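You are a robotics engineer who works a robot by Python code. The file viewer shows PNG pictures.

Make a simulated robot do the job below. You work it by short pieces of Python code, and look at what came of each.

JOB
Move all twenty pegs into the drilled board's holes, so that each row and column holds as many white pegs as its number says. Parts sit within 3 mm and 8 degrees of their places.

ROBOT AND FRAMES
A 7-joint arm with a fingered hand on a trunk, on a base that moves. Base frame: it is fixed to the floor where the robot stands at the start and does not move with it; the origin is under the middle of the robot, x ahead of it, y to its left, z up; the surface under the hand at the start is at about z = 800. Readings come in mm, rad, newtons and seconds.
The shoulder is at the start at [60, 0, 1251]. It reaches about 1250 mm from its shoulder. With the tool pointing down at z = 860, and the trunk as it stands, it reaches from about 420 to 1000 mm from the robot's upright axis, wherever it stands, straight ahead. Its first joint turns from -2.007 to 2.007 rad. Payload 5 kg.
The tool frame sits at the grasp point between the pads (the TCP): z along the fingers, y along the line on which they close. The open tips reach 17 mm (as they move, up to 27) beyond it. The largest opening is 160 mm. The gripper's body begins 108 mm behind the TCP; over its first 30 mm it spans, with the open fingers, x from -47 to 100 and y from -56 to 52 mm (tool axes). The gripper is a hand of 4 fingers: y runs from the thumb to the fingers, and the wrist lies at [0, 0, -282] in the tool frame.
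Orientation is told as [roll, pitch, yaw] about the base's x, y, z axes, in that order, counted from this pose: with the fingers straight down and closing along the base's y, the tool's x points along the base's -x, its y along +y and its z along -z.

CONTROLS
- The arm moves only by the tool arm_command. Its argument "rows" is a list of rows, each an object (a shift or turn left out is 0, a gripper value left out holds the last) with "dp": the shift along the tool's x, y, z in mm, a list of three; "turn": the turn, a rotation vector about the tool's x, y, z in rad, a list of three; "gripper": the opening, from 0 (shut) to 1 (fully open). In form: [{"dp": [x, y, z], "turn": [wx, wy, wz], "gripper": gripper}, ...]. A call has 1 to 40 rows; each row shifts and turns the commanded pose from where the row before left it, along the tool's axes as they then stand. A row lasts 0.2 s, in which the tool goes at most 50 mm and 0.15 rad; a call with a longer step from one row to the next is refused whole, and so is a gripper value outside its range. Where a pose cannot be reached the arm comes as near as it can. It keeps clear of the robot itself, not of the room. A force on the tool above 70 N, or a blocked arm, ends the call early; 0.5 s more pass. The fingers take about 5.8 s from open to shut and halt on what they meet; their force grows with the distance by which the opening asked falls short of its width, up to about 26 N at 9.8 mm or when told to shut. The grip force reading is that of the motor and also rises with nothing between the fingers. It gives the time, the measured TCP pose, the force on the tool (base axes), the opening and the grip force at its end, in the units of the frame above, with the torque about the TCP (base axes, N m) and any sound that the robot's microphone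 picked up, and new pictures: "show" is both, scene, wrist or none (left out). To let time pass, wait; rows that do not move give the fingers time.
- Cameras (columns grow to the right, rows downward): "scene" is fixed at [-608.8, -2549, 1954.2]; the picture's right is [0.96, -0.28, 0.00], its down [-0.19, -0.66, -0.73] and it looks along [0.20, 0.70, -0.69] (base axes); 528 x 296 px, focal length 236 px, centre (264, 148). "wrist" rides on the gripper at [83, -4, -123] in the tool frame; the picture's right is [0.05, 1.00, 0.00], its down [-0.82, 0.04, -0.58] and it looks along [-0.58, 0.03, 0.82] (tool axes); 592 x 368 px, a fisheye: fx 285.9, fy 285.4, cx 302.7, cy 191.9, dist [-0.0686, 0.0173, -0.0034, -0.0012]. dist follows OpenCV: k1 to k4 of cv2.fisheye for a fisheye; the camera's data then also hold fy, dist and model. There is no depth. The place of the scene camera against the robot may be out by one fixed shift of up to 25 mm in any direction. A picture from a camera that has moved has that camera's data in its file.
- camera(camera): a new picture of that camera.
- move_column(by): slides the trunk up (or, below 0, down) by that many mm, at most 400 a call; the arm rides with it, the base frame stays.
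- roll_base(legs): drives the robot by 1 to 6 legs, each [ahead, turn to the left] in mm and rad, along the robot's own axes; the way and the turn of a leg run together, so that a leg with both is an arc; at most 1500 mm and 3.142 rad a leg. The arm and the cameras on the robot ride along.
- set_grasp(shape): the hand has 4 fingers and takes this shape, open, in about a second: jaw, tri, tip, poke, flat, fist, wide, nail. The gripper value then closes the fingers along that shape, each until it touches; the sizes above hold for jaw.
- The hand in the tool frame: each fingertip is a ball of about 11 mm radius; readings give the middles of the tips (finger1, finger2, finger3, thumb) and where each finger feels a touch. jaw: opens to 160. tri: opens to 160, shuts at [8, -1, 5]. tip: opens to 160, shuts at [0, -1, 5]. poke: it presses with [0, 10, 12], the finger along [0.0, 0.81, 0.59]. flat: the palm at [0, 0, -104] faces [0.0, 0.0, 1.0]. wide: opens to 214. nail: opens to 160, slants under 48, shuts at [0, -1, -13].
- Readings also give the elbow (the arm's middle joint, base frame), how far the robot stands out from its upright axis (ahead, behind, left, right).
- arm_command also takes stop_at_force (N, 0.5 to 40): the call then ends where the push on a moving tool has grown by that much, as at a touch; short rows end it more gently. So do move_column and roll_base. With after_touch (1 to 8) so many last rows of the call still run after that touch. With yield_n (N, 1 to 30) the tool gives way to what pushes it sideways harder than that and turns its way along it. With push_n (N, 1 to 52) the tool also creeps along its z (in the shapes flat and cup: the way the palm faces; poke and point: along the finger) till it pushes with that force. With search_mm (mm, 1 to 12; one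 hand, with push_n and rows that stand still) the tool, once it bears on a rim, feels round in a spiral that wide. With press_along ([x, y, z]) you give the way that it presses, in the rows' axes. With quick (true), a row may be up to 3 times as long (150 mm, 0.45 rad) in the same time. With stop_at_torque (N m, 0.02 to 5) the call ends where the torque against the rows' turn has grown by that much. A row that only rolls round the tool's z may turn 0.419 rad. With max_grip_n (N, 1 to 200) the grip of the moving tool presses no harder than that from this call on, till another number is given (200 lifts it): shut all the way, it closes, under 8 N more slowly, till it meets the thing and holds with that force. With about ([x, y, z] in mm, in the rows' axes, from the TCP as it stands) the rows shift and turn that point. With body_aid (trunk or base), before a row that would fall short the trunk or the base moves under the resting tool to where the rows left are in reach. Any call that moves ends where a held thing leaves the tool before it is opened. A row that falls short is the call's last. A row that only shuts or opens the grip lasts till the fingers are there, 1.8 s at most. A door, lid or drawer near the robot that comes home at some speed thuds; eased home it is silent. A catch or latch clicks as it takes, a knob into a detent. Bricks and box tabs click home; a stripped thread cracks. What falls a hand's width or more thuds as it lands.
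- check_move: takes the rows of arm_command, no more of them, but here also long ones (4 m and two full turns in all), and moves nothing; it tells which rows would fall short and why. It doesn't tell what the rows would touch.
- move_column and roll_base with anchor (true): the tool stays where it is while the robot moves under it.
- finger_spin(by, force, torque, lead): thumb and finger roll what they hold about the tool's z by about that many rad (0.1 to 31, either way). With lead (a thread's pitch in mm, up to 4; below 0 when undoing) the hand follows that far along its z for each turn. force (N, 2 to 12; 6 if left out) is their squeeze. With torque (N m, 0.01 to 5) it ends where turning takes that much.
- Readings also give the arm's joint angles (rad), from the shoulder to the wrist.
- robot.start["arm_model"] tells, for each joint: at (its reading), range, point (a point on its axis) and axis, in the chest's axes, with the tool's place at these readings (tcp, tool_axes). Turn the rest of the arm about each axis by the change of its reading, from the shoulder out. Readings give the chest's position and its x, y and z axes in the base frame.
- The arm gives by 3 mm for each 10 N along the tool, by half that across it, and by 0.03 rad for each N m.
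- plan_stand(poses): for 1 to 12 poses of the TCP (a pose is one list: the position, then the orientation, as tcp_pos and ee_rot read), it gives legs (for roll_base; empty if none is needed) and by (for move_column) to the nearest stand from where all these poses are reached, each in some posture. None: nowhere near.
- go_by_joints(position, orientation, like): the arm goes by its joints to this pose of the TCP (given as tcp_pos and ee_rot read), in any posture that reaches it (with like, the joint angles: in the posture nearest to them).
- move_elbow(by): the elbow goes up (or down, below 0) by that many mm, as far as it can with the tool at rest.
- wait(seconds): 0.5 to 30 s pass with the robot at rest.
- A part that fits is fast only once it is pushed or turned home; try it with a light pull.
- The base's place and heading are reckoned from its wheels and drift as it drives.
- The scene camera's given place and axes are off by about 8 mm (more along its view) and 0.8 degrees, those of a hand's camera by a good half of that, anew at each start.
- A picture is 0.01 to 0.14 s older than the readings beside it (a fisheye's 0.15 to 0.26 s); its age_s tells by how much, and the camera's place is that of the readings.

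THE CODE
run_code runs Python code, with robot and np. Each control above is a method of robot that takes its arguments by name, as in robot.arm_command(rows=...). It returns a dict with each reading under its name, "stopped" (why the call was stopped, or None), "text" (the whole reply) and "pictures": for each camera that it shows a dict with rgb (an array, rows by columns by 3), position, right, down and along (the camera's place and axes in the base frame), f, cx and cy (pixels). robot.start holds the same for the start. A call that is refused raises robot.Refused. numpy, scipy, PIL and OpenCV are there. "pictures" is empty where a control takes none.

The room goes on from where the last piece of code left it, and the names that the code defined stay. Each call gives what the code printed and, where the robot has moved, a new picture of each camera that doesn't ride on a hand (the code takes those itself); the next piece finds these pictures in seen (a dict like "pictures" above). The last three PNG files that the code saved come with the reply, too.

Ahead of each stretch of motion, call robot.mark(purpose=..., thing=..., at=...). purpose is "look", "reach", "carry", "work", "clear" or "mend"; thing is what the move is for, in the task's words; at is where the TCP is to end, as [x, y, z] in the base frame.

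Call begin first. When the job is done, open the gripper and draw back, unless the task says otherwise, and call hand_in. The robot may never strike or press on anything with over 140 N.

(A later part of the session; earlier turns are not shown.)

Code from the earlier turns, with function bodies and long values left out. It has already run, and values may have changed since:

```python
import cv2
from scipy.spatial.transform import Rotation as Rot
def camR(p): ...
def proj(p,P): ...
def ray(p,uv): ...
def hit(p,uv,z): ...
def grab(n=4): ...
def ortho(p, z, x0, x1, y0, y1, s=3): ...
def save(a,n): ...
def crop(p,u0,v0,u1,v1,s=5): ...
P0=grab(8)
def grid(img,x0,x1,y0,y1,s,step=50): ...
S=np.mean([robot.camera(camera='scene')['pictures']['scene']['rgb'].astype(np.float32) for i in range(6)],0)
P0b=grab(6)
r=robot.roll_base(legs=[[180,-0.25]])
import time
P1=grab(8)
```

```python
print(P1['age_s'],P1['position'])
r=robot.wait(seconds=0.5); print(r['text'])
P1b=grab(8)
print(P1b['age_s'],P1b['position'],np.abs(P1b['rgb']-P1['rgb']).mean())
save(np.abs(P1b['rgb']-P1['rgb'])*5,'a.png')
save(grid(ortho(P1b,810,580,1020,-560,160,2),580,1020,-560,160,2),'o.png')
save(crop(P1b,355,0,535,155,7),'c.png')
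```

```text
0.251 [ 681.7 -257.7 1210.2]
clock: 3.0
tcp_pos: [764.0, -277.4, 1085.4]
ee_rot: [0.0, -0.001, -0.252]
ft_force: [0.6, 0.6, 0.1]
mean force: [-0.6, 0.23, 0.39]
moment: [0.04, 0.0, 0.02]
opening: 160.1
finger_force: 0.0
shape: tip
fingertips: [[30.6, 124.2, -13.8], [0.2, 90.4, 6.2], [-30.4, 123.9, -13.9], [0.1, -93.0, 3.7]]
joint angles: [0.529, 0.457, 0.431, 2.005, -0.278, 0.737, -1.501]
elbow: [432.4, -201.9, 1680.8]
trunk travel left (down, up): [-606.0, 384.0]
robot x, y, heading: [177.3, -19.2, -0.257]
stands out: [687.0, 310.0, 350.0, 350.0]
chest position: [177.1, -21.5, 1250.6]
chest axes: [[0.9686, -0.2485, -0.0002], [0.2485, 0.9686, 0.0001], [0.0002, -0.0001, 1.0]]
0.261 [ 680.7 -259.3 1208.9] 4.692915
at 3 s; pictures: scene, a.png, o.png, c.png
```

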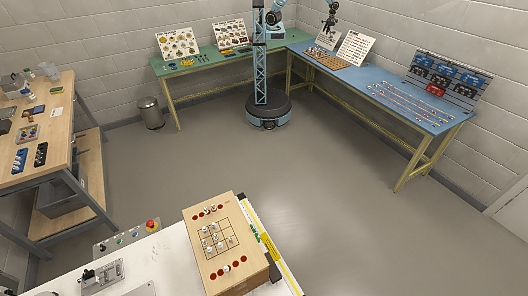

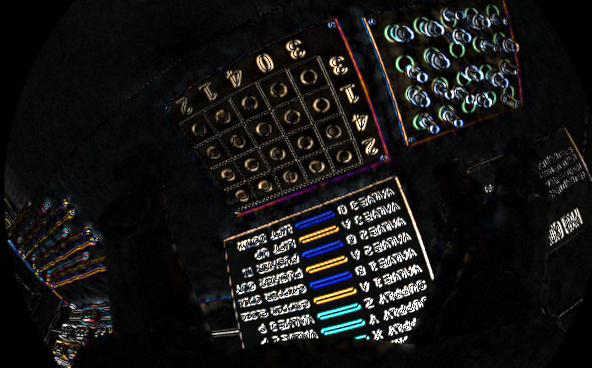

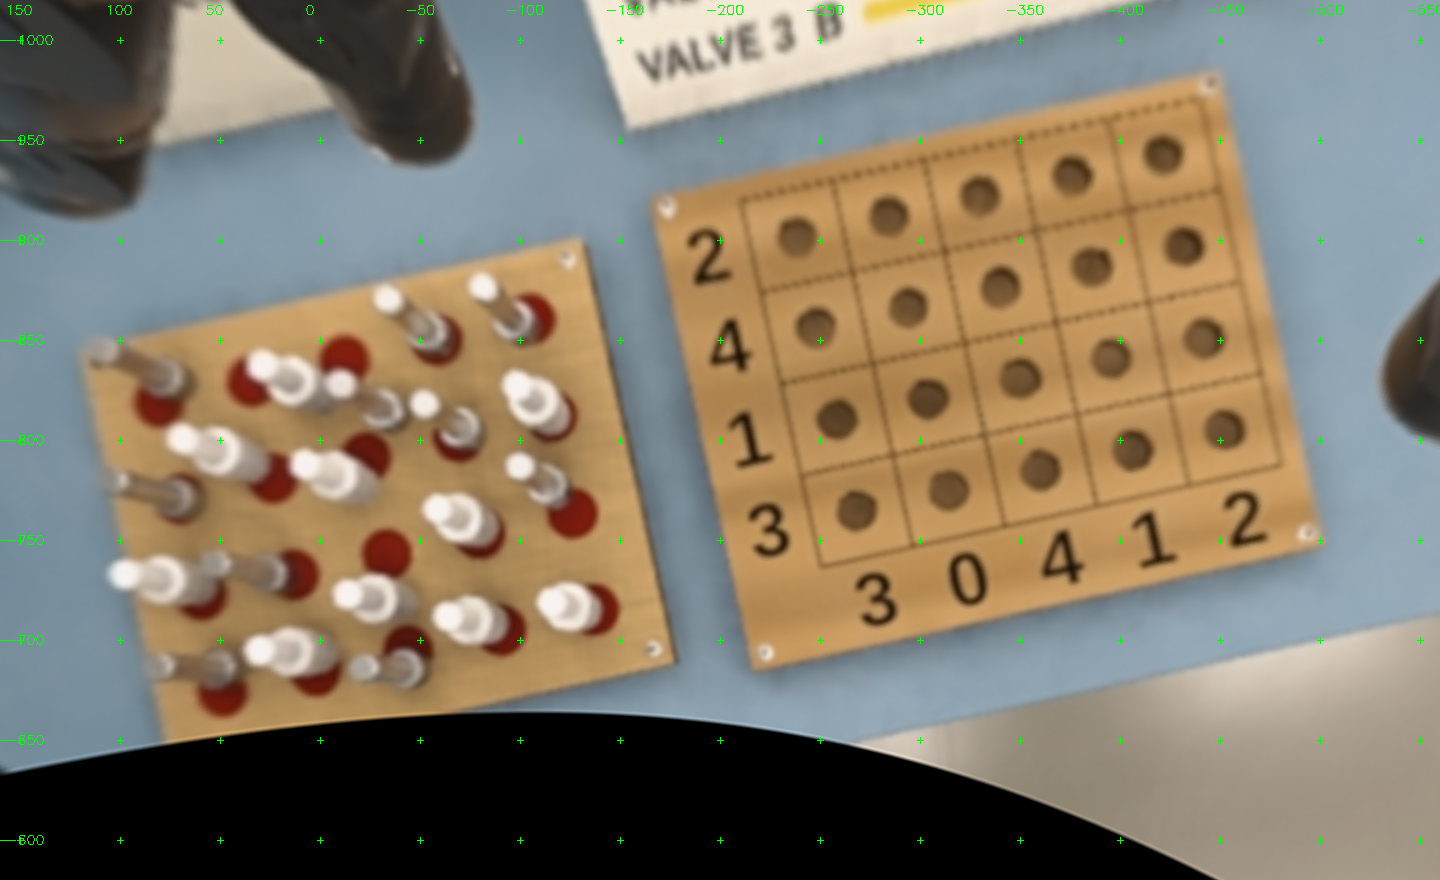

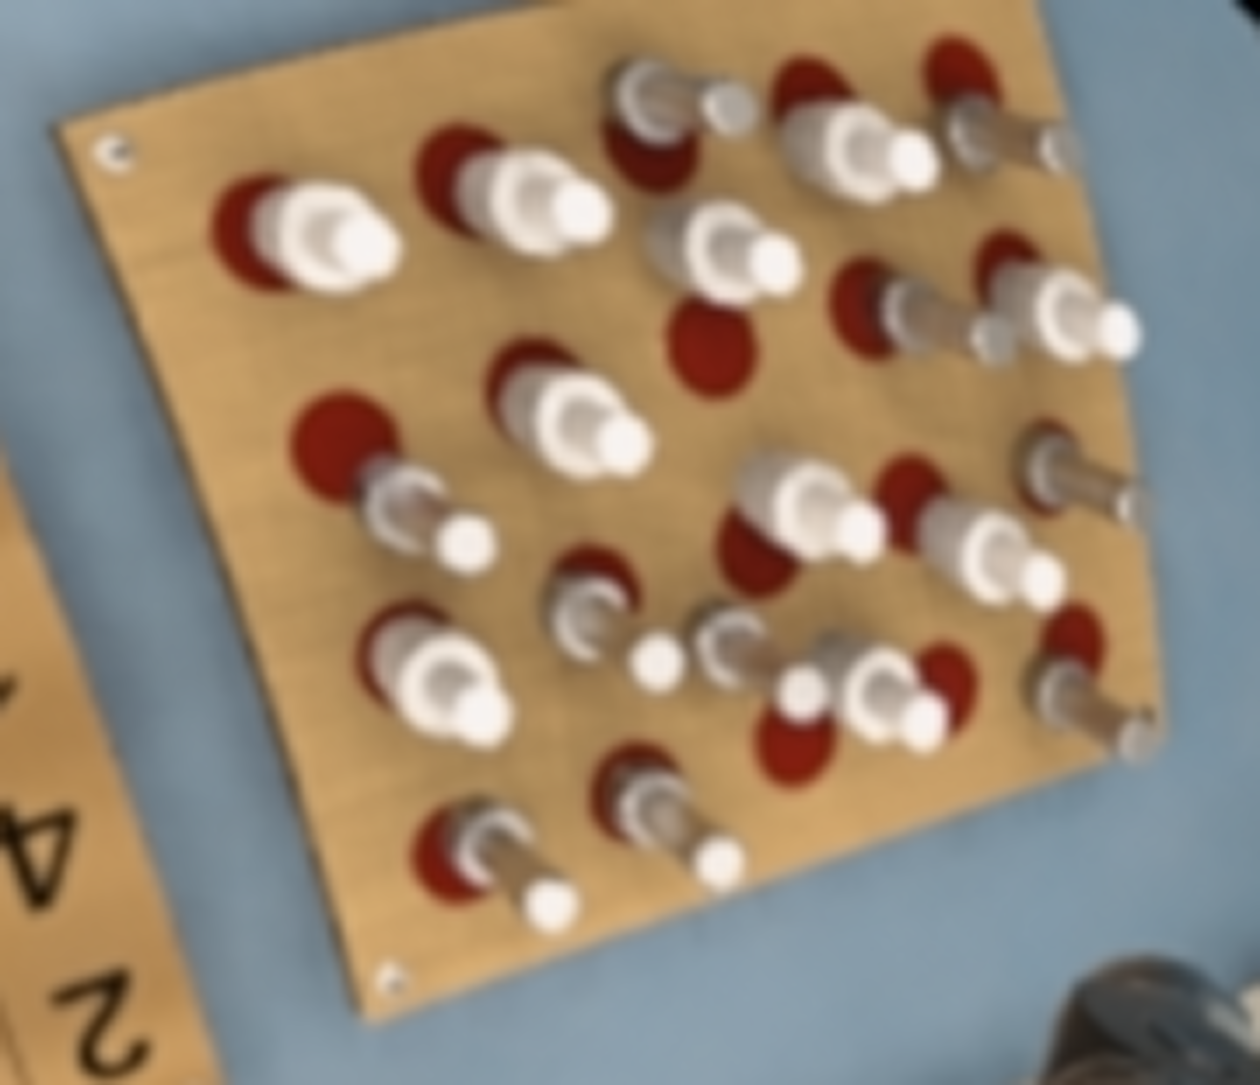

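```python
from scipy.optimize import least_squares
from scipy.ndimage import map_coordinates, gaussian_filter1d, gaussian_filter
def samp(img,uv): return map_coordinates(img,[uv[...,1],uv[...,0]],order=3,mode='nearest')
def chan(p,name):
    c=p.setdefault('_c',{})
    if name not in c:
        a=p['rgb'].astype(np.float64)
        c[name]={'r':a[...,0],'g':a[...,1],'b':a[...,2],'y':a@[0.3,0.59,0.11]}[name]
    return c[name]
def fit_circle(p,c,rad,ch='y',pol=1,win=3.5,fixr=False,n=48,iters=3,ming=0):
    # pol=+1: brighter outside
    c=np.array(c,float); img=chan(p,ch); a=np.arange(n)*2*np.pi/n; d=np.stack([np.cos(a),np.sin(a),0*a],1); r0=rad
    for it in range(iters):
        rs=np.arange(max(0.5,r0-win),r0+win,0.1)
        uv=proj(p,c+d[:,None]*rs[None,:,None]); v=samp(img,uv)
        g=gaussian_filter1d(v,3,axis=1,order=1,mode='nearest')*pol*10
        k=g.argmax(1); gm=g.max(1)
        ok=(k>1)&(k<len(rs)-2)&(gm>max(ming,0.3*np.median(gm)))&(uv[...,0].min(1)>1)&(uv[...,0].max(1)<590)&(uv[...,1].min(1)>1)&(uv[...,1].max(1)<366)
        if ok.sum()<8: return None
        pts=(c+d*rs[k][:,None])[ok,:2]
        f=lambda x:np.linalg.norm(pts-x[:2],axis=1)-(rad if fixr else x[2])
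        s=least_squares(f,[c[0],c[1],r0],loss='cauchy',f_scale=0.35)
        c[:2]=s.x[:2]; r0=rad if fixr else s.x[2]; win=max(2.0,win*0.7)
    res=f(s.x)
    return dict(c=c,r=r0,inl=(np.abs(res)<0.6).sum()/n,uv=proj(p,c),g=np.median(gm))
def o2w(u,v): return np.array([1020-v/2,160-u/2])
P1=P1b
h00=o2w(797,237); hj=(o2w(1163,155)-h00)/4; hi=(o2w(856,511)-h00)/3
H1={}
for i in range(4):
    for j in range(5):
        f=fit_circle(P1,[*(h00+i*hi+j*hj),810],9.7); H1[i,j]=f; print(i,j,f['c'].round(2),round(f['r'],2),round(f['inl'],2))
# peg tops in ortho pixel coordinates (view0, view1), kind
T=[((144,318),(102,351),'S'),((305,335),(262,365),'W'),((384,353),(341,384),'S'),((433,267),(387,299),'S'),((528,254),(482,287),'S'),
((156,451),(118,480),'S'),((225,410),(182,439),'W'),((349,436),(305,464),'W'),((470,373),(424,404),'S'),((561,356),(517,386),'W'),
((167,547),(124,575),'W'),((258,533),(215,564),'S'),((390,564),(348,594),'W'),((481,479),(437,508),'W'),((565,435),(520,466),'S'),
((203,638),(160,665),'S'),((302,621),(260,650),'W'),((408,639),(364,668),'S'),((491,588),(448,616),'W'),((596,573),(553,602),'W')]
kinds=[t[2] for t in T]; top0=[];top1=[]
for k,t in enumerate(T):
    o=[]
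    for p,uv in ((P0,t[0]),(P1,t[1])):
        c=hit(p,proj(p,[*o2w(*uv),810]),853)
        f=fit_circle(p,c,6.2,'b',-1,win=2.5,fixr=t[2]=='W'); o.append(f)
    top0.append(o[0]);top1.append(o[1])
    print(k,t[2],[(f['c'][:2].round(1),round(f['r'],2),round(f['inl'],2)) if f else None for f in o])
```

```text
0 0 [ 901.39 -238.42  810.  ] 9.77 0.94
0 1 [ 911.67 -284.21  810.  ] 9.8 1.0
0 2 [ 921.95 -329.79  810.  ] 9.86 0.98
0 3 [ 931.92 -375.8   810.  ] 9.69 1.0
0 4 [ 942.67 -421.48  810.  ] 9.55 0.98
1 0 [ 856.02 -247.97  810.  ] 9.99 0.96
1 1 [ 866.13 -293.9   810.  ] 9.78 1.0
1 2 [ 876.24 -340.05  810.  ] 10.07 0.94
1 3 [ 886.53 -385.94  810.  ] 9.97 1.0
1 4 [ 896.66 -431.79  810.  ] 9.54 0.98
2 0 [ 810.29 -258.43  810.  ] 9.83 1.0
2 1 [ 820.63 -303.94  810.  ] 9.99 1.0
2 2 [ 830.78 -349.88  810.  ] 10.16 0.94
2 3 [ 840.85 -395.36  810.  ] 9.83 1.0
2 4 [ 850.77 -441.5   810.  ] 10.06 0.96
3 0 [ 764.66 -268.17  810.  ] 9.93 0.98
3 1 [ 774.89 -314.25  810.  ] 10.05 1.0
3 2 [ 784.98 -359.99  810.  ] 10.05 1.0
3 3 [ 794.86 -406.05  810.  ] 10.03 1.0
3 4 [ 805.25 -452.02  810.  ] 9.93 1.0
0 S [(array([827.3,  67.4]), np.float64(5.76), np.float64(0.75)), (array([827.3,  67.9]), np.float64(5.51), np.float64(0.62))]
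1 W [(array([819.4,  -4.5]), 6.2, np.float64(0.83)), (array([821.2,  -2. ]), 6.2, np.float64(0.5))]
2 S [(array([811.8, -39.7]), np.float64(6.22), np.float64(0.77)), (array([812.5, -37.2]), np.float64(6.31), np.float64(1.0))]
3 S [(array([850. , -61.6]), np.float64(5.57), np.float64(0.77)), (array([850.1, -58.1]), np.float64(5.86), np.float64(0.83))]
4 S [(array([ 855.6, -103.7]), np.float64(5.56), np.float64(0.75)), (array([ 855.7, -100.4]), np.float64(5.84), np.float64(0.85))]
5 S [(array([768. ,  62.2]), np.float64(6.29), np.float64(0.71)), (array([768.8,  61.1]), np.float64(3.41), np.float64(0.81))]
6 W [(array([786.7,  30.2]), 6.2, np.float64(0.54)), (array([787.6,  33. ]), 6.2, np.float64(0.62))]
7 W [(array([774.9, -23.7]), 6.2, np.float64(0.6)), (array([776.2, -20.7]), 6.2, np.float64(0.56))]
8 S [(array([803.5, -77.6]), np.float64(5.99), np.float64(0.75)), (array([803.5, -74.3]), np.float64(6.13), np.float64(1.0))]
9 W [(array([ 810.5, -118.7]), 6.2, np.float64(0.52)), (array([ 811.9, -115.5]), 6.2, np.float64(0.62))]
10 W [(array([725.5,  57.4]), 6.2, np.float64(0.83)), (array([727.3,  59.1]), 6.2, np.float64(0.69))]
11 S [(array([731.3,  16.4]), np.float64(6.02), np.float64(0.9)), (array([732.2,  18.6]), np.float64(6.19), np.float64(0.88))]
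12 W [(array([717.5, -42.6]), 6.2, np.float64(0.75)), (array([718.5, -40.1]), 6.2, np.float64(0.96))]
13 W [(array([756. , -83.4]), 6.2, np.float64(0.69)), (array([756.7, -80.1]), 6.2, np.float64(0.98))]
14 S [(array([ 775.1, -120.3]), np.float64(6.14), np.float64(0.9)), (array([ 775.7, -117.1]), np.float64(5.99), np.float64(1.0))]
15 S [(array([685. ,  41.2]), np.float64(6.16), np.float64(0.96)), (array([686.5,  43. ]), np.float64(5.48), np.float64(0.69))]
16 W [(array([692. ,  -3.1]), 6.2, np.float64(0.65)), (array([ 6.932e+02, -5.000e-01]), 6.2, np.float64(0.73))]
17 S [(array([684.4, -50.4]), np.float64(6.15), np.float64(1.0)), (array([685.7, -47.3]), np.float64(6.14), np.float64(0.85))]
18 W [(array([707.5, -87.5]), 6.2, np.float64(0.77)), (array([708.6, -84.7]), 6.2, np.float64(0.92))]
19 W [(array([ 714.2, -134.2]), 6.2, np.float64(0.65)), (array([ 715.1, -131. ]), 6.2, np.float64(0.62))]
at 3 s; pictures: none, as the robot has not moved
```

```python
RT0=np.diag([-1.,1,-1])
def Rof(rpy): return Rot.from_euler('xyz',rpy).as_matrix()@RT0
def rpyof(R): return Rot.from_matrix(R@RT0).as_euler('xyz')
CMD=dict(p=np.array([762.5,-276.0,1085.6]),R=Rof([0,0,-0.251]),g=1.0)
LOG=[]
def mkrows(ps,Rs,gs):
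    p=CMD['p'].copy();R=CMD['R'].copy();rows=[]
    for pi,Ri,gi in zip(ps,Rs,gs):
        row={'dp':[float(v) for v in R.T@(pi-p)],'turn':[float(v) for v in Rot.from_matrix(R.T@Ri).as_rotvec()]}
        if gi is not None: row['gripper']=float(gi)
        rows.append(row);p=np.array(pi,float);R=Ri
    return rows
def run(ps,Rs=None,gs=None,**kw):
    if Rs is None: Rs=[CMD['R']]*len(ps)
    if gs is None or np.isscalar(gs): gs=[gs]*len(ps)
    r=robot.arm_command(rows=mkrows(ps,Rs,gs),**kw)
    CMD['p']=np.array(ps[-1],float);CMD['R']=Rs[-1]
    LOG.append((CMD['p'].copy(),CMD['R'].copy(),{k:v for k,v in r.items() if k!='pictures'}))
    if r['stopped']: print('STOPPED',r['stopped'])
    return r
def ss(t):
    t=np.clip(t,0,1); return t*t*(3-2*t)
def slerp(R0,R1,s): return R0@Rot.from_rotvec(Rot.from_matrix(R0.T@R1).as_rotvec()*s).as_matrix()
def line(p1,R1=None,n=5,g=None,hold=0,**kw):
    p0=CMD['p'];R0=CMD['R'];p1=np.array(p1,float);R1=R0 if R1 is None else R1
    s=list(ss(np.arange(1,n+1)/n))+[1]*hold
    return run([p0+(p1-p0)*a for a in s],[slerp(R0,R1,a) for a in s],g,**kw)
VIEWS=[]
def view(r,n=6):
    p=grab(n); p['r']={k:v for k,v in r.items() if k!='pictures'}; p['cmd']=(CMD['p'].copy(),CMD['R'].copy()); VIEWS.append(p); return p
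P0['r']={k:v for k,v in robot.start.items() if k!='pictures'}
P1['r']={k:v for k,v in r.items() if k!='pictures'}; P1['cmd']=(CMD['p'].copy(),CMD['R'].copy()); VIEWS.append(P1)
robot.mark(purpose="reach",thing="white peg",at=[715,-131,855])
r=line([735,-190,950],Rof([0.04,0,0.2]),n=16,g=0.42,hold=1); print(r['text'])
P2=view(r)
print(P2['position'],P2['age_s'])
save(crop(P2,0,0,592,368,2.4)[::-1,::-1],'b.png')
save(grid(ortho(P2,810,580,1020,-560,160,2),580,1020,-560,160,2),'o.png')
```

```text
clock: 6.4
tcp_pos: [734.2, -188.5, 950.0]
ee_rot: [0.039, 0.002, 0.199]
ft_force: [-0.3, 0.2, 0.6]
moment: [0.0, -0.01, 0.0]
opening: 67.4
finger_force: 0.0
shape: tip
fingertips: [[30.4, 121.3, -12.9], [-0.1, 43.7, 5.6], [-30.0, 120.8, -12.1], [0.0, -45.7, 4.2]]
joint angles: [0.424, 0.634, 0.426, 2.164, -0.497, 0.459, -1.637]
elbow: [503.7, -226.7, 1627.8]
joints allow a turn about the tool's z of: [6.109, -1.92]
trunk travel left (down, up): [-606.0, 384.0]
robot x, y, heading: [177.1, -19.1, -0.257]
stands out: [652.0, 310.0, 350.0, 350.0]
chest position: [176.7, -21.1, 1250.6]
chest axes: [[0.9686, -0.2487, 0.0], [0.2487, 0.9686, -0.0002], [0.0001, 0.0002, 1.0]]
[ 653.5 -214.4 1075. ] 0.234
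at 6 s; pictures: scene, b.png, o.png
```

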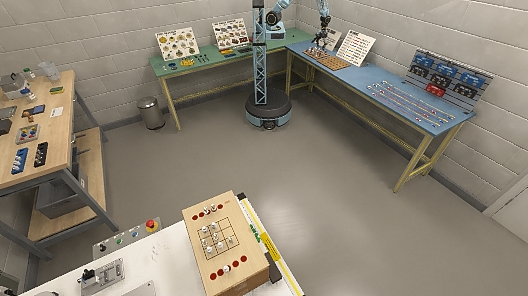

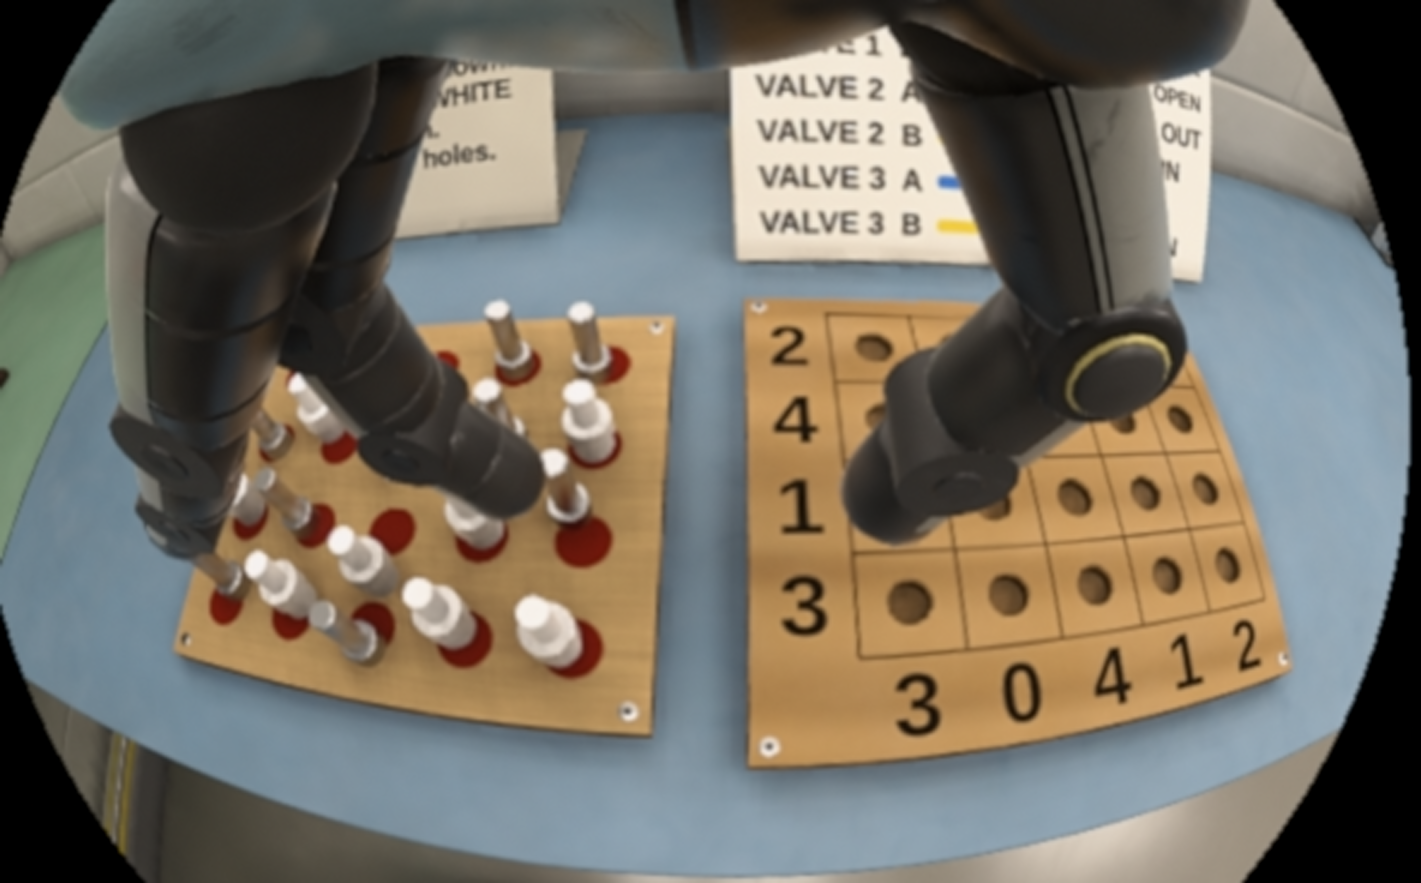

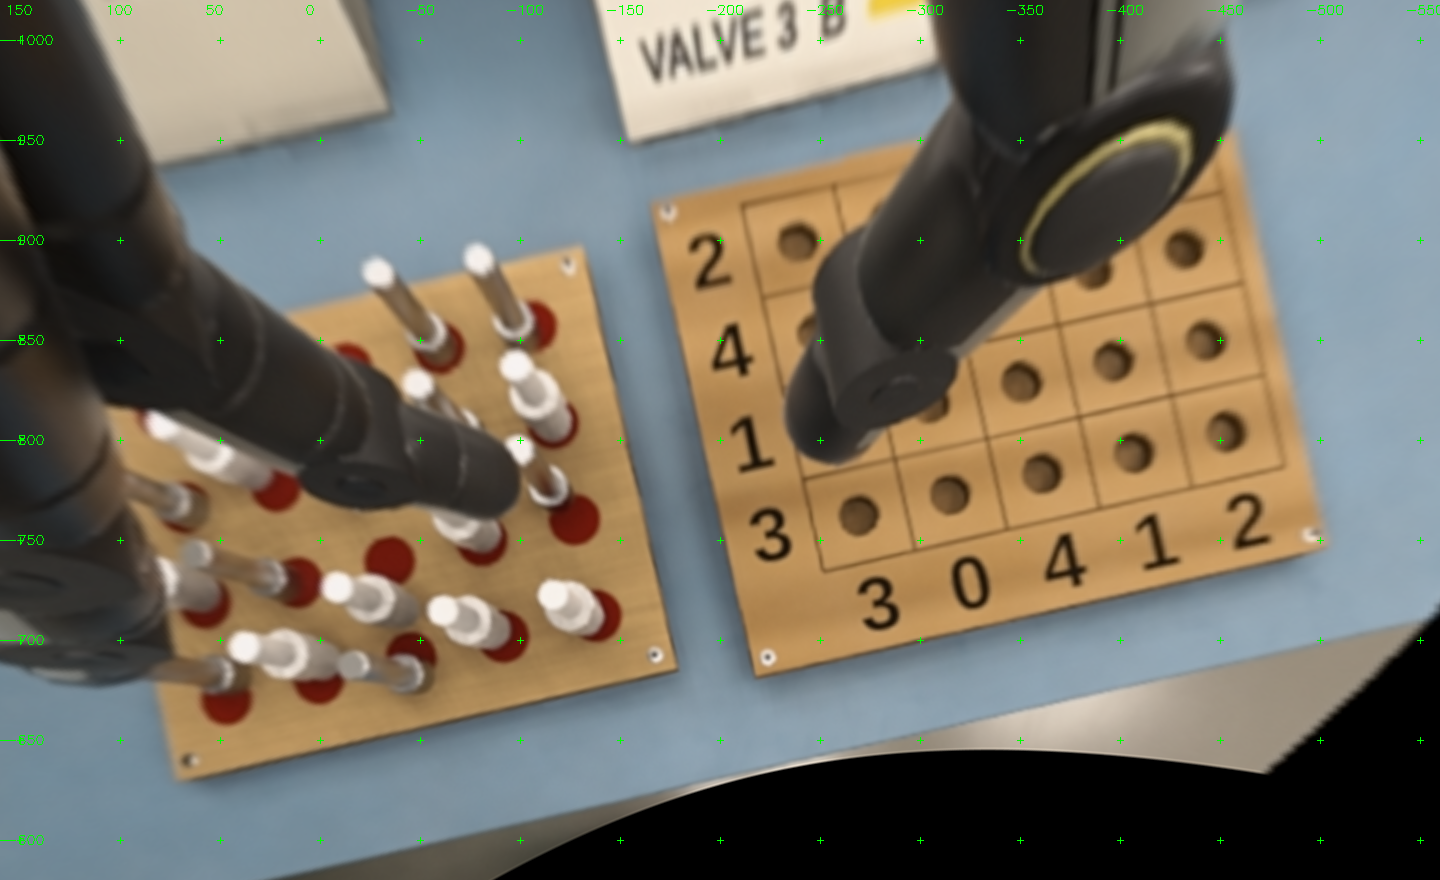

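```python
Rw=Rof([0.06,0,0.85])
pts=[[715,-131,885],[715,-131,850],[715,-131,910],[942,-421,910],[942,-421,845],[805,-452,845],[765,-268,845],[686,43,850],[685,-47,850],[827,68,850]]
print(robot.check_move(rows=mkrows([np.array(p,float) for p in pts],[Rw]*len(pts),[None]*len(pts)))['text'])
def tri(obs):
    A=np.zeros((3,3));b=np.zeros(3)
    for p,uv in obs:
        d=ray(p,uv);M=np.eye(3)-np.outer(d,d);A+=M;b+=M@p['position']
    return np.linalg.solve(A,b)
f2=lambda u,v,s:(592-u/s-0.5,368-v/s-0.5)
a=tri([(P1,f2(388,293,2)),(P2,f2(768,133,2.4))]); b=tri([(P1,f2(403,353,2)),(P2,f2(771,224,2.4))]); c=tri([(P1,f2(393,382,2)),(P2,f2(738,260,2.4))])
print(a,b,c)
a=tri([(P1,f2(370,263,2)),(P2,f2(766,87,2.4))]);print(a)
print(np.abs(P2['rgb']-grab(6)['rgb']).mean())
```

```text
every row is in reach
fingertips at the last pose, as now bent (base frame): [[717.0, 125.0, 870.0], [794.0, 98.0, 848.0], [757.0, 170.0, 870.0], [861.0, 39.0, 844.0]]
[1011.47098249 -161.91260501  863.51565609] [ 978.43458149 -167.44395592  819.31165667] [ 966.55922845 -150.58636499  796.01518279]
[1020.75897424 -156.05097364  892.23841555]
3.1358573
at 6 s; pictures: scene
```

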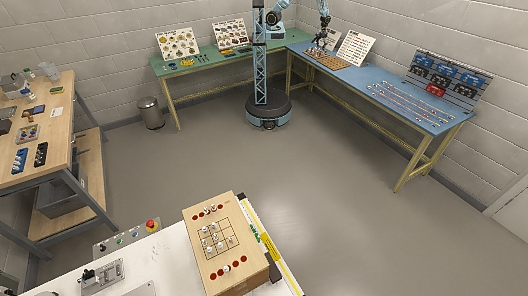

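```python
r=line([714,-132,884],Rw,n=8,g=26/160,hold=3); print(r['text'])
P3=view(r)
print(P3['position'],P3['age_s'])
save(crop(P3,0,0,592,368,2.4)[::-1,::-1],'b.png')
save(grid(ortho(P3,810,580,1020,-560,160,2),580,1020,-560,160,2),'o.png')
```

```text
clock: 8.7
tcp_pos: [713.3, -130.7, 883.0]
ee_rot: [0.058, 0.0, 0.848]
ft_force: [0.0, -1.1, 0.2]
mean force: [-0.05, 0.09, 0.27]
moment: [-0.02, 0.01, 0.0]
opening: 25.9
finger_force: 0.1
shape: tip
fingertips: [[29.7, 119.4, -10.2], [-0.1, 22.9, 6.4], [-31.0, 118.3, -9.7], [-0.2, -24.8, 4.0]]
joint angles: [0.337, 0.756, 0.435, 2.213, -0.792, 0.38, -1.913]
elbow: [553.1, -223.7, 1590.3]
joints allow a turn about the tool's z of: [6.283, -1.396]
trunk travel left (down, up): [-606.0, 384.0]
robot x, y, heading: [177.0, -19.1, -0.257]
stands out: [628.0, 310.0, 350.0, 350.0]
chest position: [176.6, -21.3, 1250.6]
chest axes: [[0.9686, -0.2487, -0.0001], [0.2487, 0.9686, 0.0], [0.0001, 0.0, 1.0]]
[ 667.5 -199.6 1006.9] 0.234
at 9 s; pictures: scene, b.png, o.png
```

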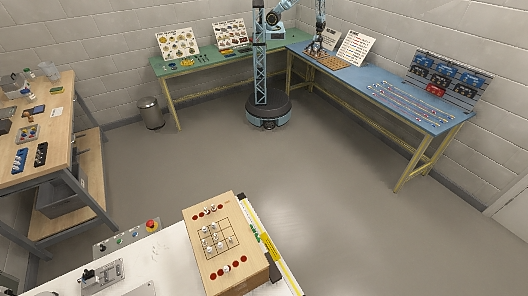

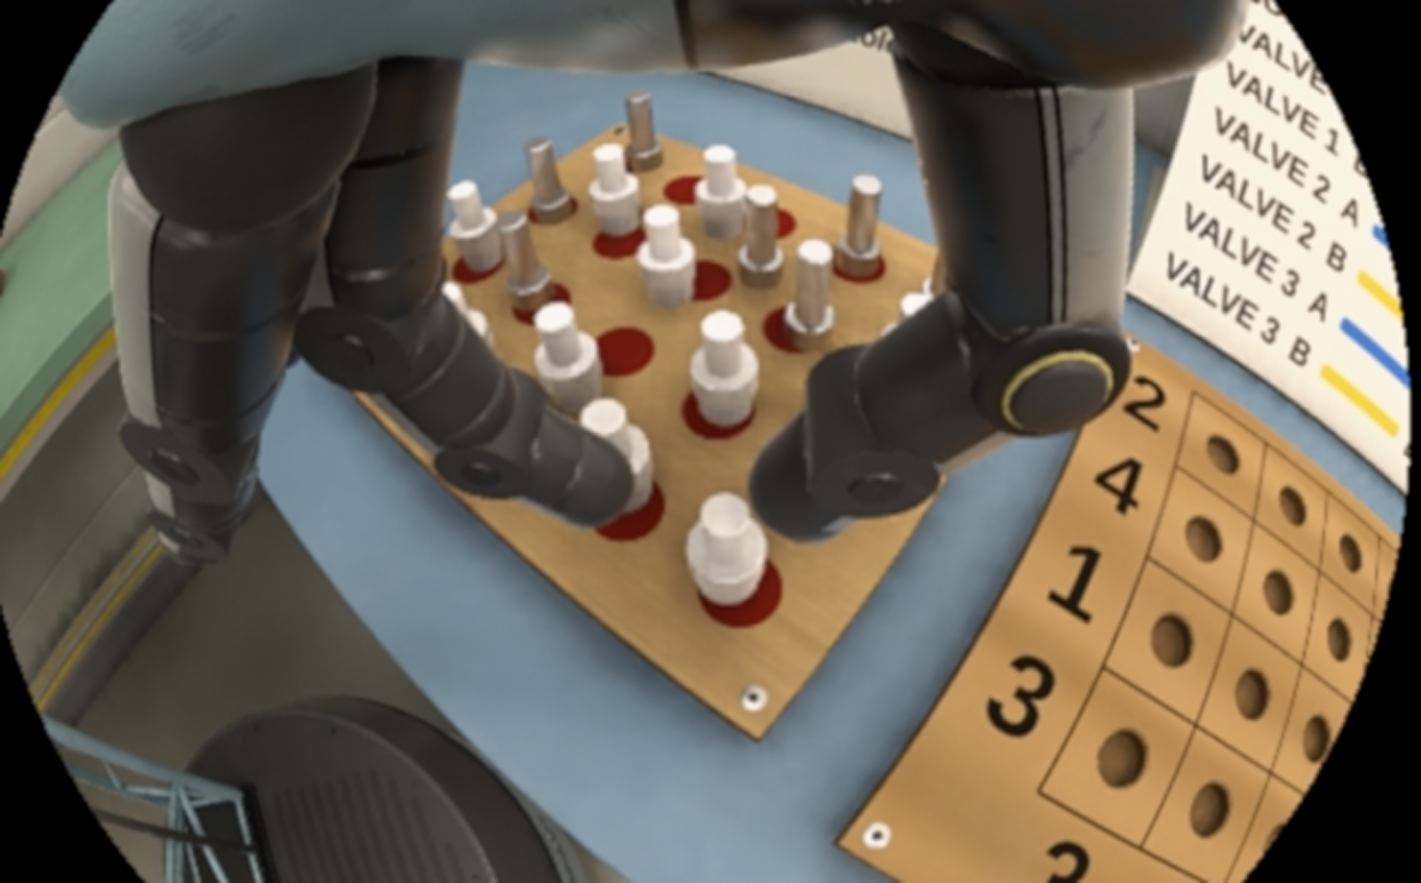

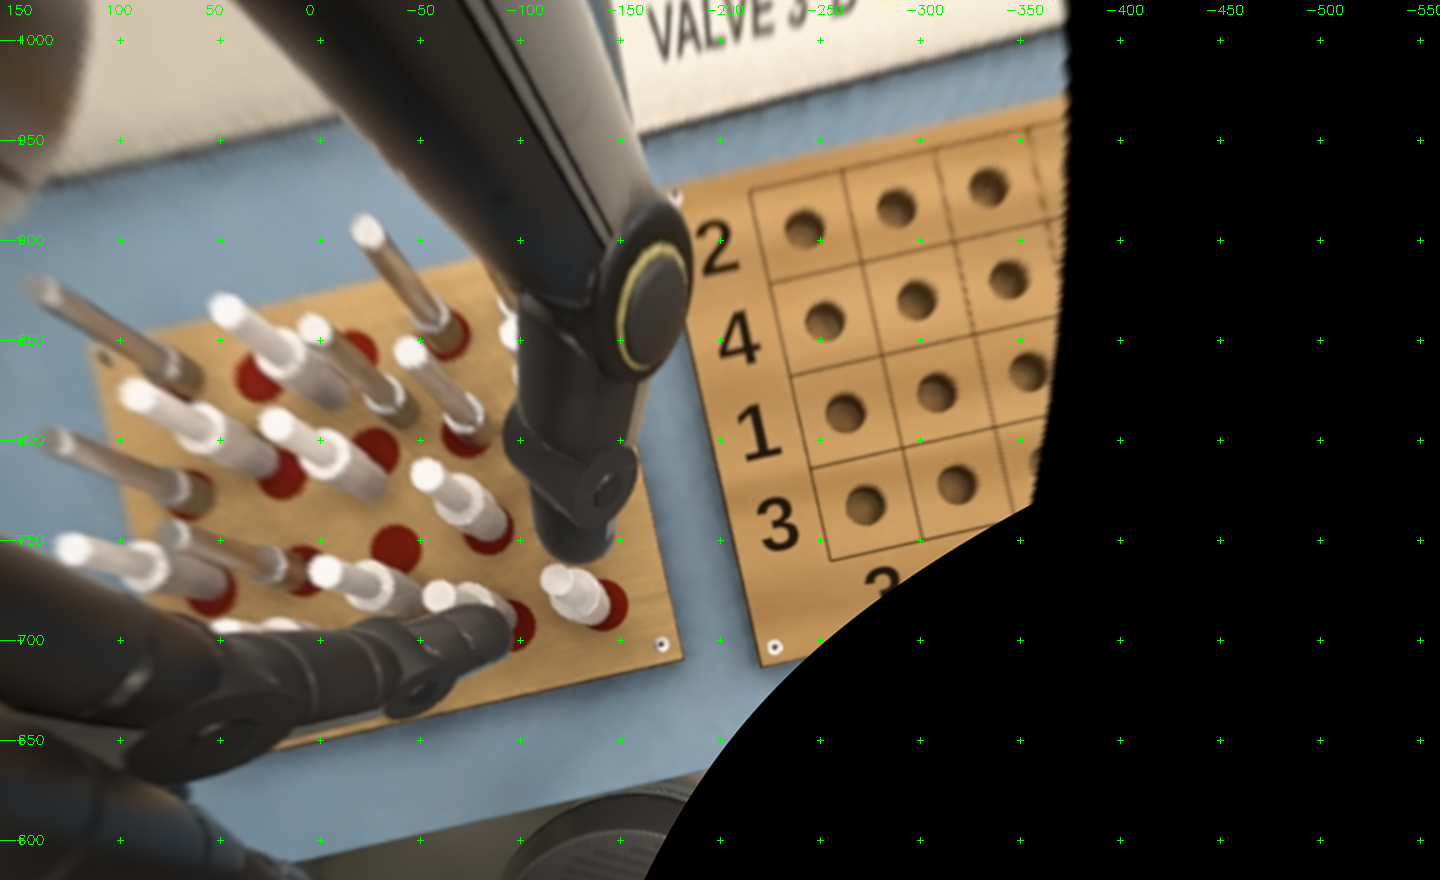

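```python
for p in (P0,P1,P2,P3):
    Rt=Rof(p['r']['ee_rot']); print((Rt.T@(p['position']-p['r']['tcp_pos'])).round(2),(Rt.T@camR(p)).T.round(4).tolist())
RC=Rot.from_matrix([Rof(p['r']['ee_rot']).T@camR(p) for p in (P0,P1,P2,P3)]).mean().as_matrix()
PC=np.array([82.7,-4.4,-123.3])
def mkcam(p,pos,R):
    q=dict(p); q['position']=np.array(pos,float); q['right'],q['down'],q['along']=R[:,0],R[:,1],R[:,2]; return q
def sph_outline(cam,c,rad,n=60):
    v=np.array(c)-cam['position'];d=np.linalg.norm(v);v=v/d
    e1=np.cross(cam['down'],v);e1/=np.linalg.norm(e1);e2=np.cross(v,e1);al=np.arcsin(rad/d);a=np.arange(n)*2*np.pi/n
    return proj(cam,cam['position']+100*(np.cos(al)*v+np.sin(al)*(np.cos(a)[:,None]*e1+np.sin(a)[:,None]*e2)))
def over(p,curves,box,s=6,flip=True,col=(0,255,0)):
    im=np.ascontiguousarray(np.clip(crop(p,*box,s),0,255).astype(np.uint8))
    for c in curves:
        for u,v in np.reshape(c,(-1,2)): cv2.circle(im,(int(round((u-box[0]+.5)*s-.5)),int(round((v-box[1]+.5)*s-.5))),1,col,-1)
    return im[::-1,::-1] if flip else im
ims=[]
for p in (P1,P2,P3):
    cam=mkcam(p,PC,RC)
    ims.append(over(p,[sph_outline(cam,t,11) for t in p['r']['fingertips']],(100,120,560,215),3))
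save(np.vstack(ims),'a.png')
save(over(P3,[sph_outline(cam,t,11) for t in p['r']['fingertips']],(190,95,420,235),6),'b.png')
```

```text
[  82.6   -4.5 -123.3] [[0.0523, 0.9987, 0.0006], [-0.8152, 0.043, -0.5776], [-0.5769, 0.0297, 0.8164]]
[  85.06   -3.24 -123.59] [[0.0517, 0.9986, -0.0015], [-0.8156, 0.0414, -0.5771], [-0.5763, 0.031, 0.8167]]
[  84.48   -4.56 -125.1 ] [[0.0501, 0.9988, -0.001], [-0.8156, 0.0404, -0.5771], [-0.5763, 0.0297, 0.8166]]
[  81.97   -4.03 -124.34] [[0.0548, 0.9984, -0.0], [-0.8148, 0.0448, -0.5779], [-0.5771, 0.0317, 0.8161]]
at 9 s; pictures: a.png, b.png
```

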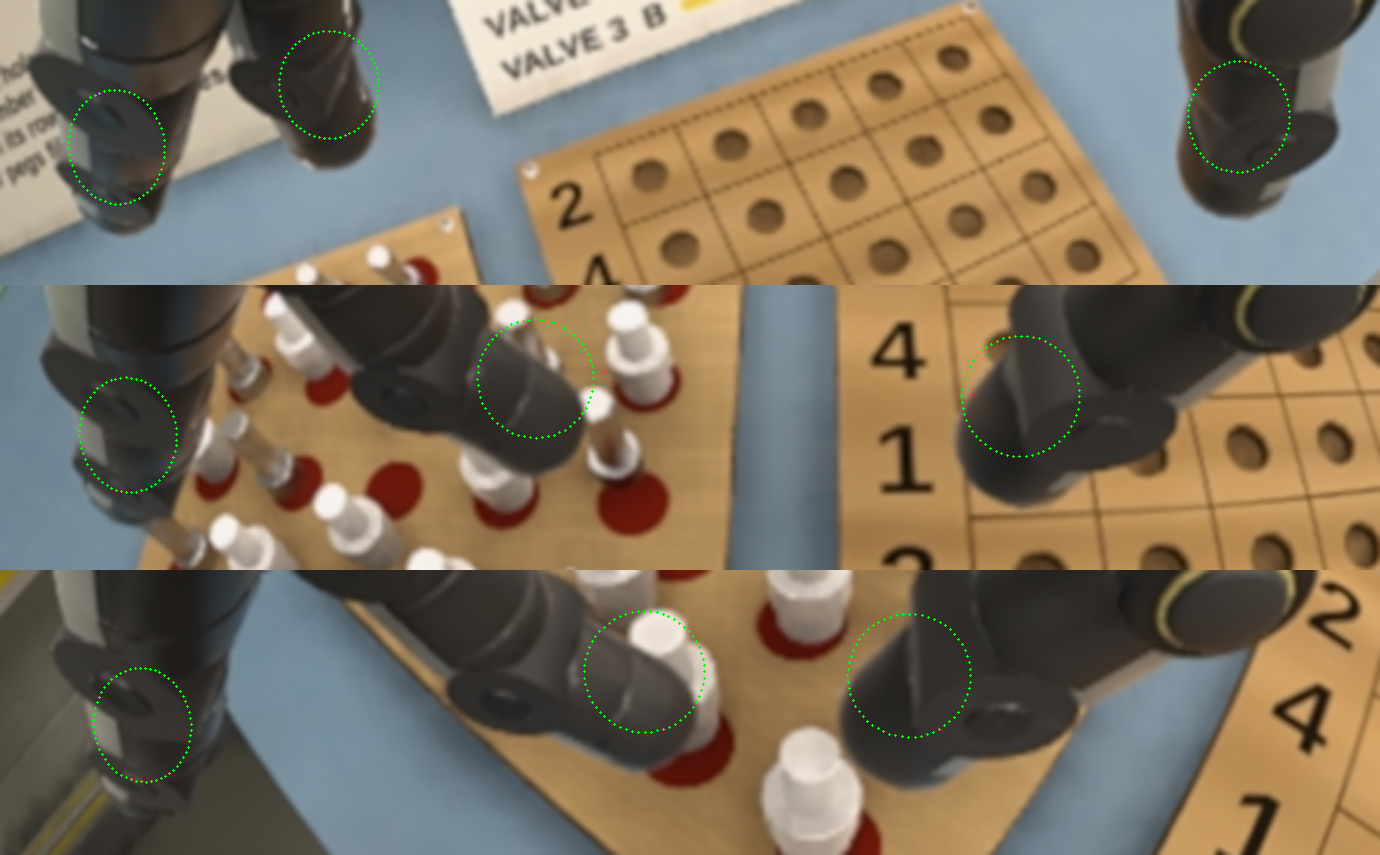

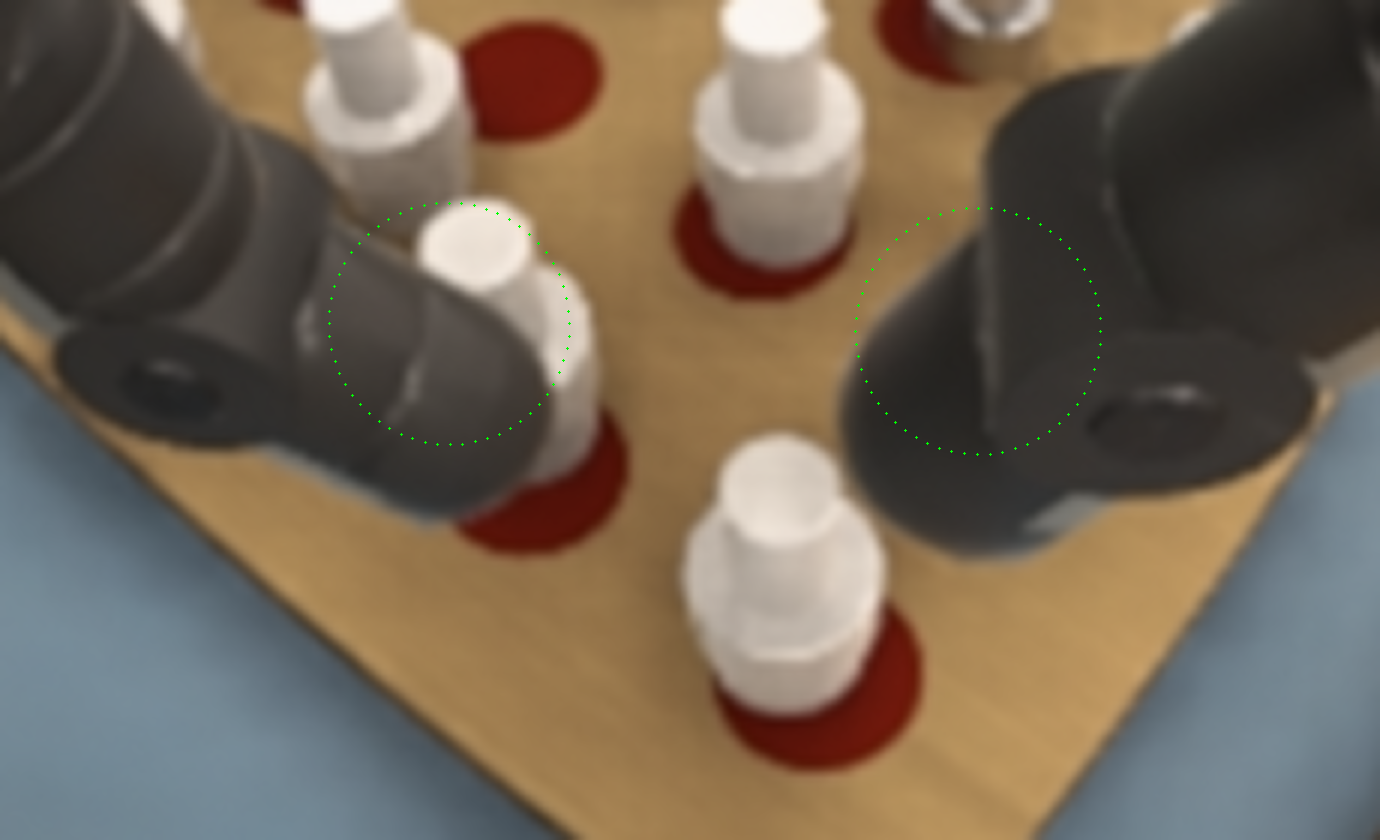

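```python
from scipy.ndimage import spline_filter, binary_dilation, binary_opening, label
def polymask(polys,s):
    m=np.zeros((368,592),np.uint8)
    for pl in polys: cv2.fillPoly(m,[np.array([f2(u,v,s) for u,v in pl]).round().astype(np.int32)],1)
    yy,xx=np.mgrid[:368,:592]
    m[np.hypot(xx-302.7,yy-191.9)>285]=1; m[:4]=1;m[-4:]=1;m[:,:4]=1;m[:,-4:]=1
    return binary_dilation(m>0,iterations=4)
palm=[(0,0),(1421,0),(1250,60),(1130,95),(900,40),(690,75),(460,65),(70,135)]
idle=[(120,100),(105,200),(120,450),(160,560),(230,565),(265,460),(310,330),(380,60)]
M26=polymask([palm,idle,[(330,60),(465,60),(445,290),(500,365),(560,410),(620,440),(640,480),(620,520),(580,530),(520,500),(450,495),(420,445),(350,395),(295,350)],
  [(890,30),(940,200),(950,295),(880,345),(815,355),(800,420),(750,470),(755,520),(800,545),(860,520),(925,505),(1010,440),(1090,430),(1135,350),(1135,80)]],2.4)
M67=polymask([palm,idle,[(330,60),(445,60),(390,280),(440,360),(475,400),(545,460),(540,505),(490,520),(370,480),(280,360)],
  [(890,30),(1000,290),(940,345),(885,370),(840,490),(870,545),(950,525),(1010,500),(1090,425),(1185,380),(1145,80)]],2.4)
M160=polymask([[(0,0),(1184,0),(1030,70),(570,60),(60,110)],[(85,100),(365,50),(295,270),(318,390),(290,422),(215,370),(190,400),(165,465),(105,450),(82,350)],[(745,20),(850,290),(848,420),(890,455),(955,415),(988,300),(972,70)]],2)
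Mj=polymask([[(0,0),(1184,0),(1030,70),(570,60),(60,110)],[(85,100),(380,50),(340,330),(310,400),(288,490),(250,512),(115,380)],[(745,20),(850,290),(848,420),(890,455),(955,415),(988,300),(972,70)]],2)
P0['mask']=Mj;P1['mask']=M160;P2['mask']=M67;P3['mask']=M26
W=dict(B=np.array([901.4,-238.3,810,0.2185,46.9,9.9]),T=np.array([818.5,80.5,808,0.2185,47.5,12.5]),
       pegs=np.array([t['c'][:2] for t in top1]),SW=np.array([9,20,11,26,6,45.]),SS=np.array([9,10,6,45.]))
W['pegs'][5]=[769,64.3];W['pegs'][0]=[828,70]
def gaxes(G): return np.array([-np.cos(G[3]),-np.sin(G[3]),0]),np.array([np.sin(G[3]),-np.cos(G[3]),0])
def gpt(G,i,j):
    ei,ej=gaxes(G); return G[:3]+G[4]*(np.multiply.outer(i,ei)+np.multiply.outer(j,ej))
def secs(kind,W):
    if kind=='W': s=W['SW']; return [(s[0],0,s[1]),(s[2],s[1],s[3]),(s[4],s[3],s[5])]
    s=W['SS']; return [(s[0],0,s[1]),(s[2],s[1],s[3])]
def occluded(C,X,cyls,grow=0.0):
    D=C-X; out=np.zeros(len(X),bool)
    for (cx,cy,r,z0,z1) in cyls:
        t0=np.maximum((z0-grow-X[:,2])/D[:,2],0); t1=(z1+grow-X[:,2])/D[:,2]
        o=X[:,:2]-[cx,cy]; t=-(o*D[:,:2]).sum(1)/np.maximum((D[:,:2]**2).sum(1),1e-9); t=np.clip(t,t0,np.maximum(t1,t0))
        out|=(t1>t0)&(np.linalg.norm(o+t[:,None]*D[:,:2],axis=1)<r+grow)
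    return out
def cyl_of(kind,base,W): return [(base[0],base[1],r,base[2]+a,base[2]+b) for r,a,b in secs(kind,W)]
NA=24; ang=np.arange(NA)*2*np.pi/NA; DIR=np.stack([np.cos(ang),np.sin(ang),0*ang],1)
II,JJ=[a.ravel() for a in np.mgrid[:4,:5]]
LI=[];LJ=[];LN=[]
for a in range(5):
    for b in range(5):
        for t in np.linspace(-0.36,0.36,7): LI.append(a-0.5);LJ.append(b+t);LN.append(0)
for a in range(4):
    for b in range(6):
        for t in np.linspace(-0.36,0.36,7): LI.append(a+t);LJ.append(b-0.5);LN.append(1)
LI,LJ,LN=map(np.array,(LI,LJ,LN))
def planar(W):
    Xh=(gpt(W['B'],II,JJ)[:,None]+W['B'][5]*DIR).reshape(-1,3); Xs=(gpt(W['T'],II,JJ)[:,None]+W['T'][5]*DIR).reshape(-1,3)
    Xl=gpt(W['B'],LI,LJ); N=np.vstack([np.tile(DIR,(40,1)),np.array(gaxes(W['B']))[LN]])
    return np.vstack([Xh,Xs,Xl]),N,np.r_[np.zeros(len(Xh)),np.ones(len(Xs)),2*np.ones(len(Xl))].astype(int)
def coef(p):
    c=p.setdefault('_c',{})
    if 'k' not in c: c['k']=[spline_filter(p['rgb'][...,i].astype(np.float64),3) for i in range(3)]
    return c['k']
def prof(p,uv,n,w):
    s=np.arange(-w-2,w+2.001,0.1); q=uv[:,None]+n[:,None]*s[None,:,None]
    return s,np.stack([map_coordinates(k,[q[...,1],q[...,0]],order=3,prefilter=False,mode='nearest') for k in coef(p)],-1)
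def imnormal(cam,X,Tn,N):
    uv=proj(cam,X); t=proj(cam,X+0.05*Tn)-uv; n=np.stack([t[:,1],-t[:,0]],1); n/=np.linalg.norm(n,axis=1)[:,None]+1e-12
    n*=np.sign(((proj(cam,X+0.05*N)-uv)*n).sum(1))[:,None]; return uv,n
def free(p,uv):
    u=np.round(uv[:,0]).astype(int);v=np.round(uv[:,1]).astype(int); ok=(u>=0)&(u<592)&(v>=0)&(v<368)
    ok[ok]=~p['mask'][v[ok],u[ok]]; return ok
def meas_planar(cam,W,cyls,w):
    X,N,ty=planar(W); uv,n=imnormal(cam,X,np.cross(N,[0,0,1]),N)
    ok=free(cam,uv)&~occluded(cam['position'],X,cyls,2.0); idx=np.where(ok)[0]
    s,v=prof(cam,uv[idx],n[idx],w); g=v[...,1]
    e=gaussian_filter1d(g,5,axis=1,order=1,mode='nearest')*10; l=(gaussian_filter1d(g,14,axis=1,mode='nearest')-gaussian_filter1d(g,5,axis=1,mode='nearest'))*2
    sc=np.where((ty[idx]==2)[:,None],l,e)[:,20:-20]; s=s[20:-20]; k=sc.argmax(1); good=(k>0)&(k<len(s)-1)&(sc.max(1)>6)
    return idx[good],(uv[idx]+n[idx]*s[k][:,None])[good],n[idx][good]
def pert(cam,x): return mkcam(cam,cam['position']+x[:3],Rot.from_rotvec(x[3:6]).as_matrix()@camR(cam))
def track(cam,W,cyls,wins=(8,4,2,1.5),prior=(5,0.02),verbose=False):
    coef(cam); x=np.zeros(6); X,_,_=planar(W)
    for w in wins:
        idx,uv,n=meas_planar(pert(cam,x),W,cyls,w)
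        f=lambda x:np.r_[((proj(pert(cam,x),X[idx])-uv)*n).sum(1),0.25*x[:3]/prior[0],0.25*x[3:]/prior[1]]
        x=least_squares(f,x,loss='soft_l1' if w>3 else 'cauchy',f_scale=max(0.25,w/8),x_scale=[1,1,1,.004,.004,.004]).x
    res=f(x)[:-6]; c=pert(cam,x); c['q']=(len(idx),round(float(np.median(np.abs(res))),3),round(float((np.abs(res)<0.6).mean()),2))
    if verbose: print(x.round(4),c['q'])
    return c
ontray=set(range(20)); placed={}
def allcyl(W,skip=None):
    c=[]
    for k in ontray:
        if k!=skip: c+=cyl_of(kinds[k],[*W['pegs'][k],W['T'][2]],W)
    for (i,j),k in placed.items():
        if k!=skip: c+=cyl_of(kinds[k],gpt(W['B'],i,j)-[0,0,W.get('depth',8)],W)
    return c
cams=[track(p,W,allcyl(W),verbose=True) for p in (P0,P1,P2,P3)]
def ba_planar(cams,W,fixpitch=True):
    M=[meas_planar(c,W,allcyl(W),2) for c in cams]
    def unpack(x):
        V=dict(W);V['B']=W['B'].copy();V['B'][5]+=x[0];V['T']=W['T']+x[1:7]
        return V,[pert(c,x[7+6*i:13+6*i]) for i,c in enumerate(cams)]
    def f(x):
        V,cs=unpack(x);X,_,_=planar(V)
        return np.concatenate([((proj(c,X[m[0]])-m[1])*m[2]).sum(1) for c,m in zip(cs,M)])
    s=least_squares(f,np.zeros(7+6*len(cams)),loss='cauchy',f_scale=0.3,x_scale='jac')
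    print('res',np.median(np.abs(s.fun)),len(s.fun)); return unpack(s.x)
for it in range(3): W,cams=ba_planar(cams,W)
np.set_printoptions(suppress=True,linewidth=160)
print(W['B'],W['T'])
for c,p in zip(cams,(P0,P1,P2,P3)): print((c['position']-p['position']).round(2),Rot.from_matrix(camR(c)@camR(p).T).as_rotvec().round(4))
save(over(P3,[meas_planar(cams[3],W,allcyl(W),2)[1]],(0,0,592,368),2.4),'a.png')
```

```text
[ 3.9985e+00  6.5587e+00 -2.9758e+00 -3.3000e-03  4.1000e-03 -5.6000e-03] (586, 0.267, 0.83)
[-1.6226e+00 -1.0031e+00 -1.7418e+00  1.1000e-03 -3.6000e-03  1.0000e-03] (1002, 0.126, 0.93)
[ 2.1459e+00 -3.4100e-01  5.1970e-01  4.6000e-03  1.2000e-03 -3.8000e-03] (553, 0.209, 0.88)
[-9.465e-01  4.999e+00  3.202e-01 -2.200e-03  8.900e-03 -5.200e-03] (463, 0.296, 0.83)
res 0.17047275116849728 2643
res 0.18743945517776595 2750
res 0.19709726712424747 2814
[ 901.4       -238.3        810.           0.2185      46.9          9.8906471] [818.38944239  86.92825431 808.08989227   0.21013294  49.08265807  12.82733192]
[2.36 3.1  6.14] [0.0065 0.0119 0.0003]
[ 0.05 -5.43  1.3 ] [0.0117 0.0021 0.003 ]
[ 3.09 -1.72  2.86] [ 0.0102  0.0067 -0.0026]
[-1.4   3.45  2.81] [ 0.0043  0.0131 -0.0008]
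at 9 s; pictures: a.png
```

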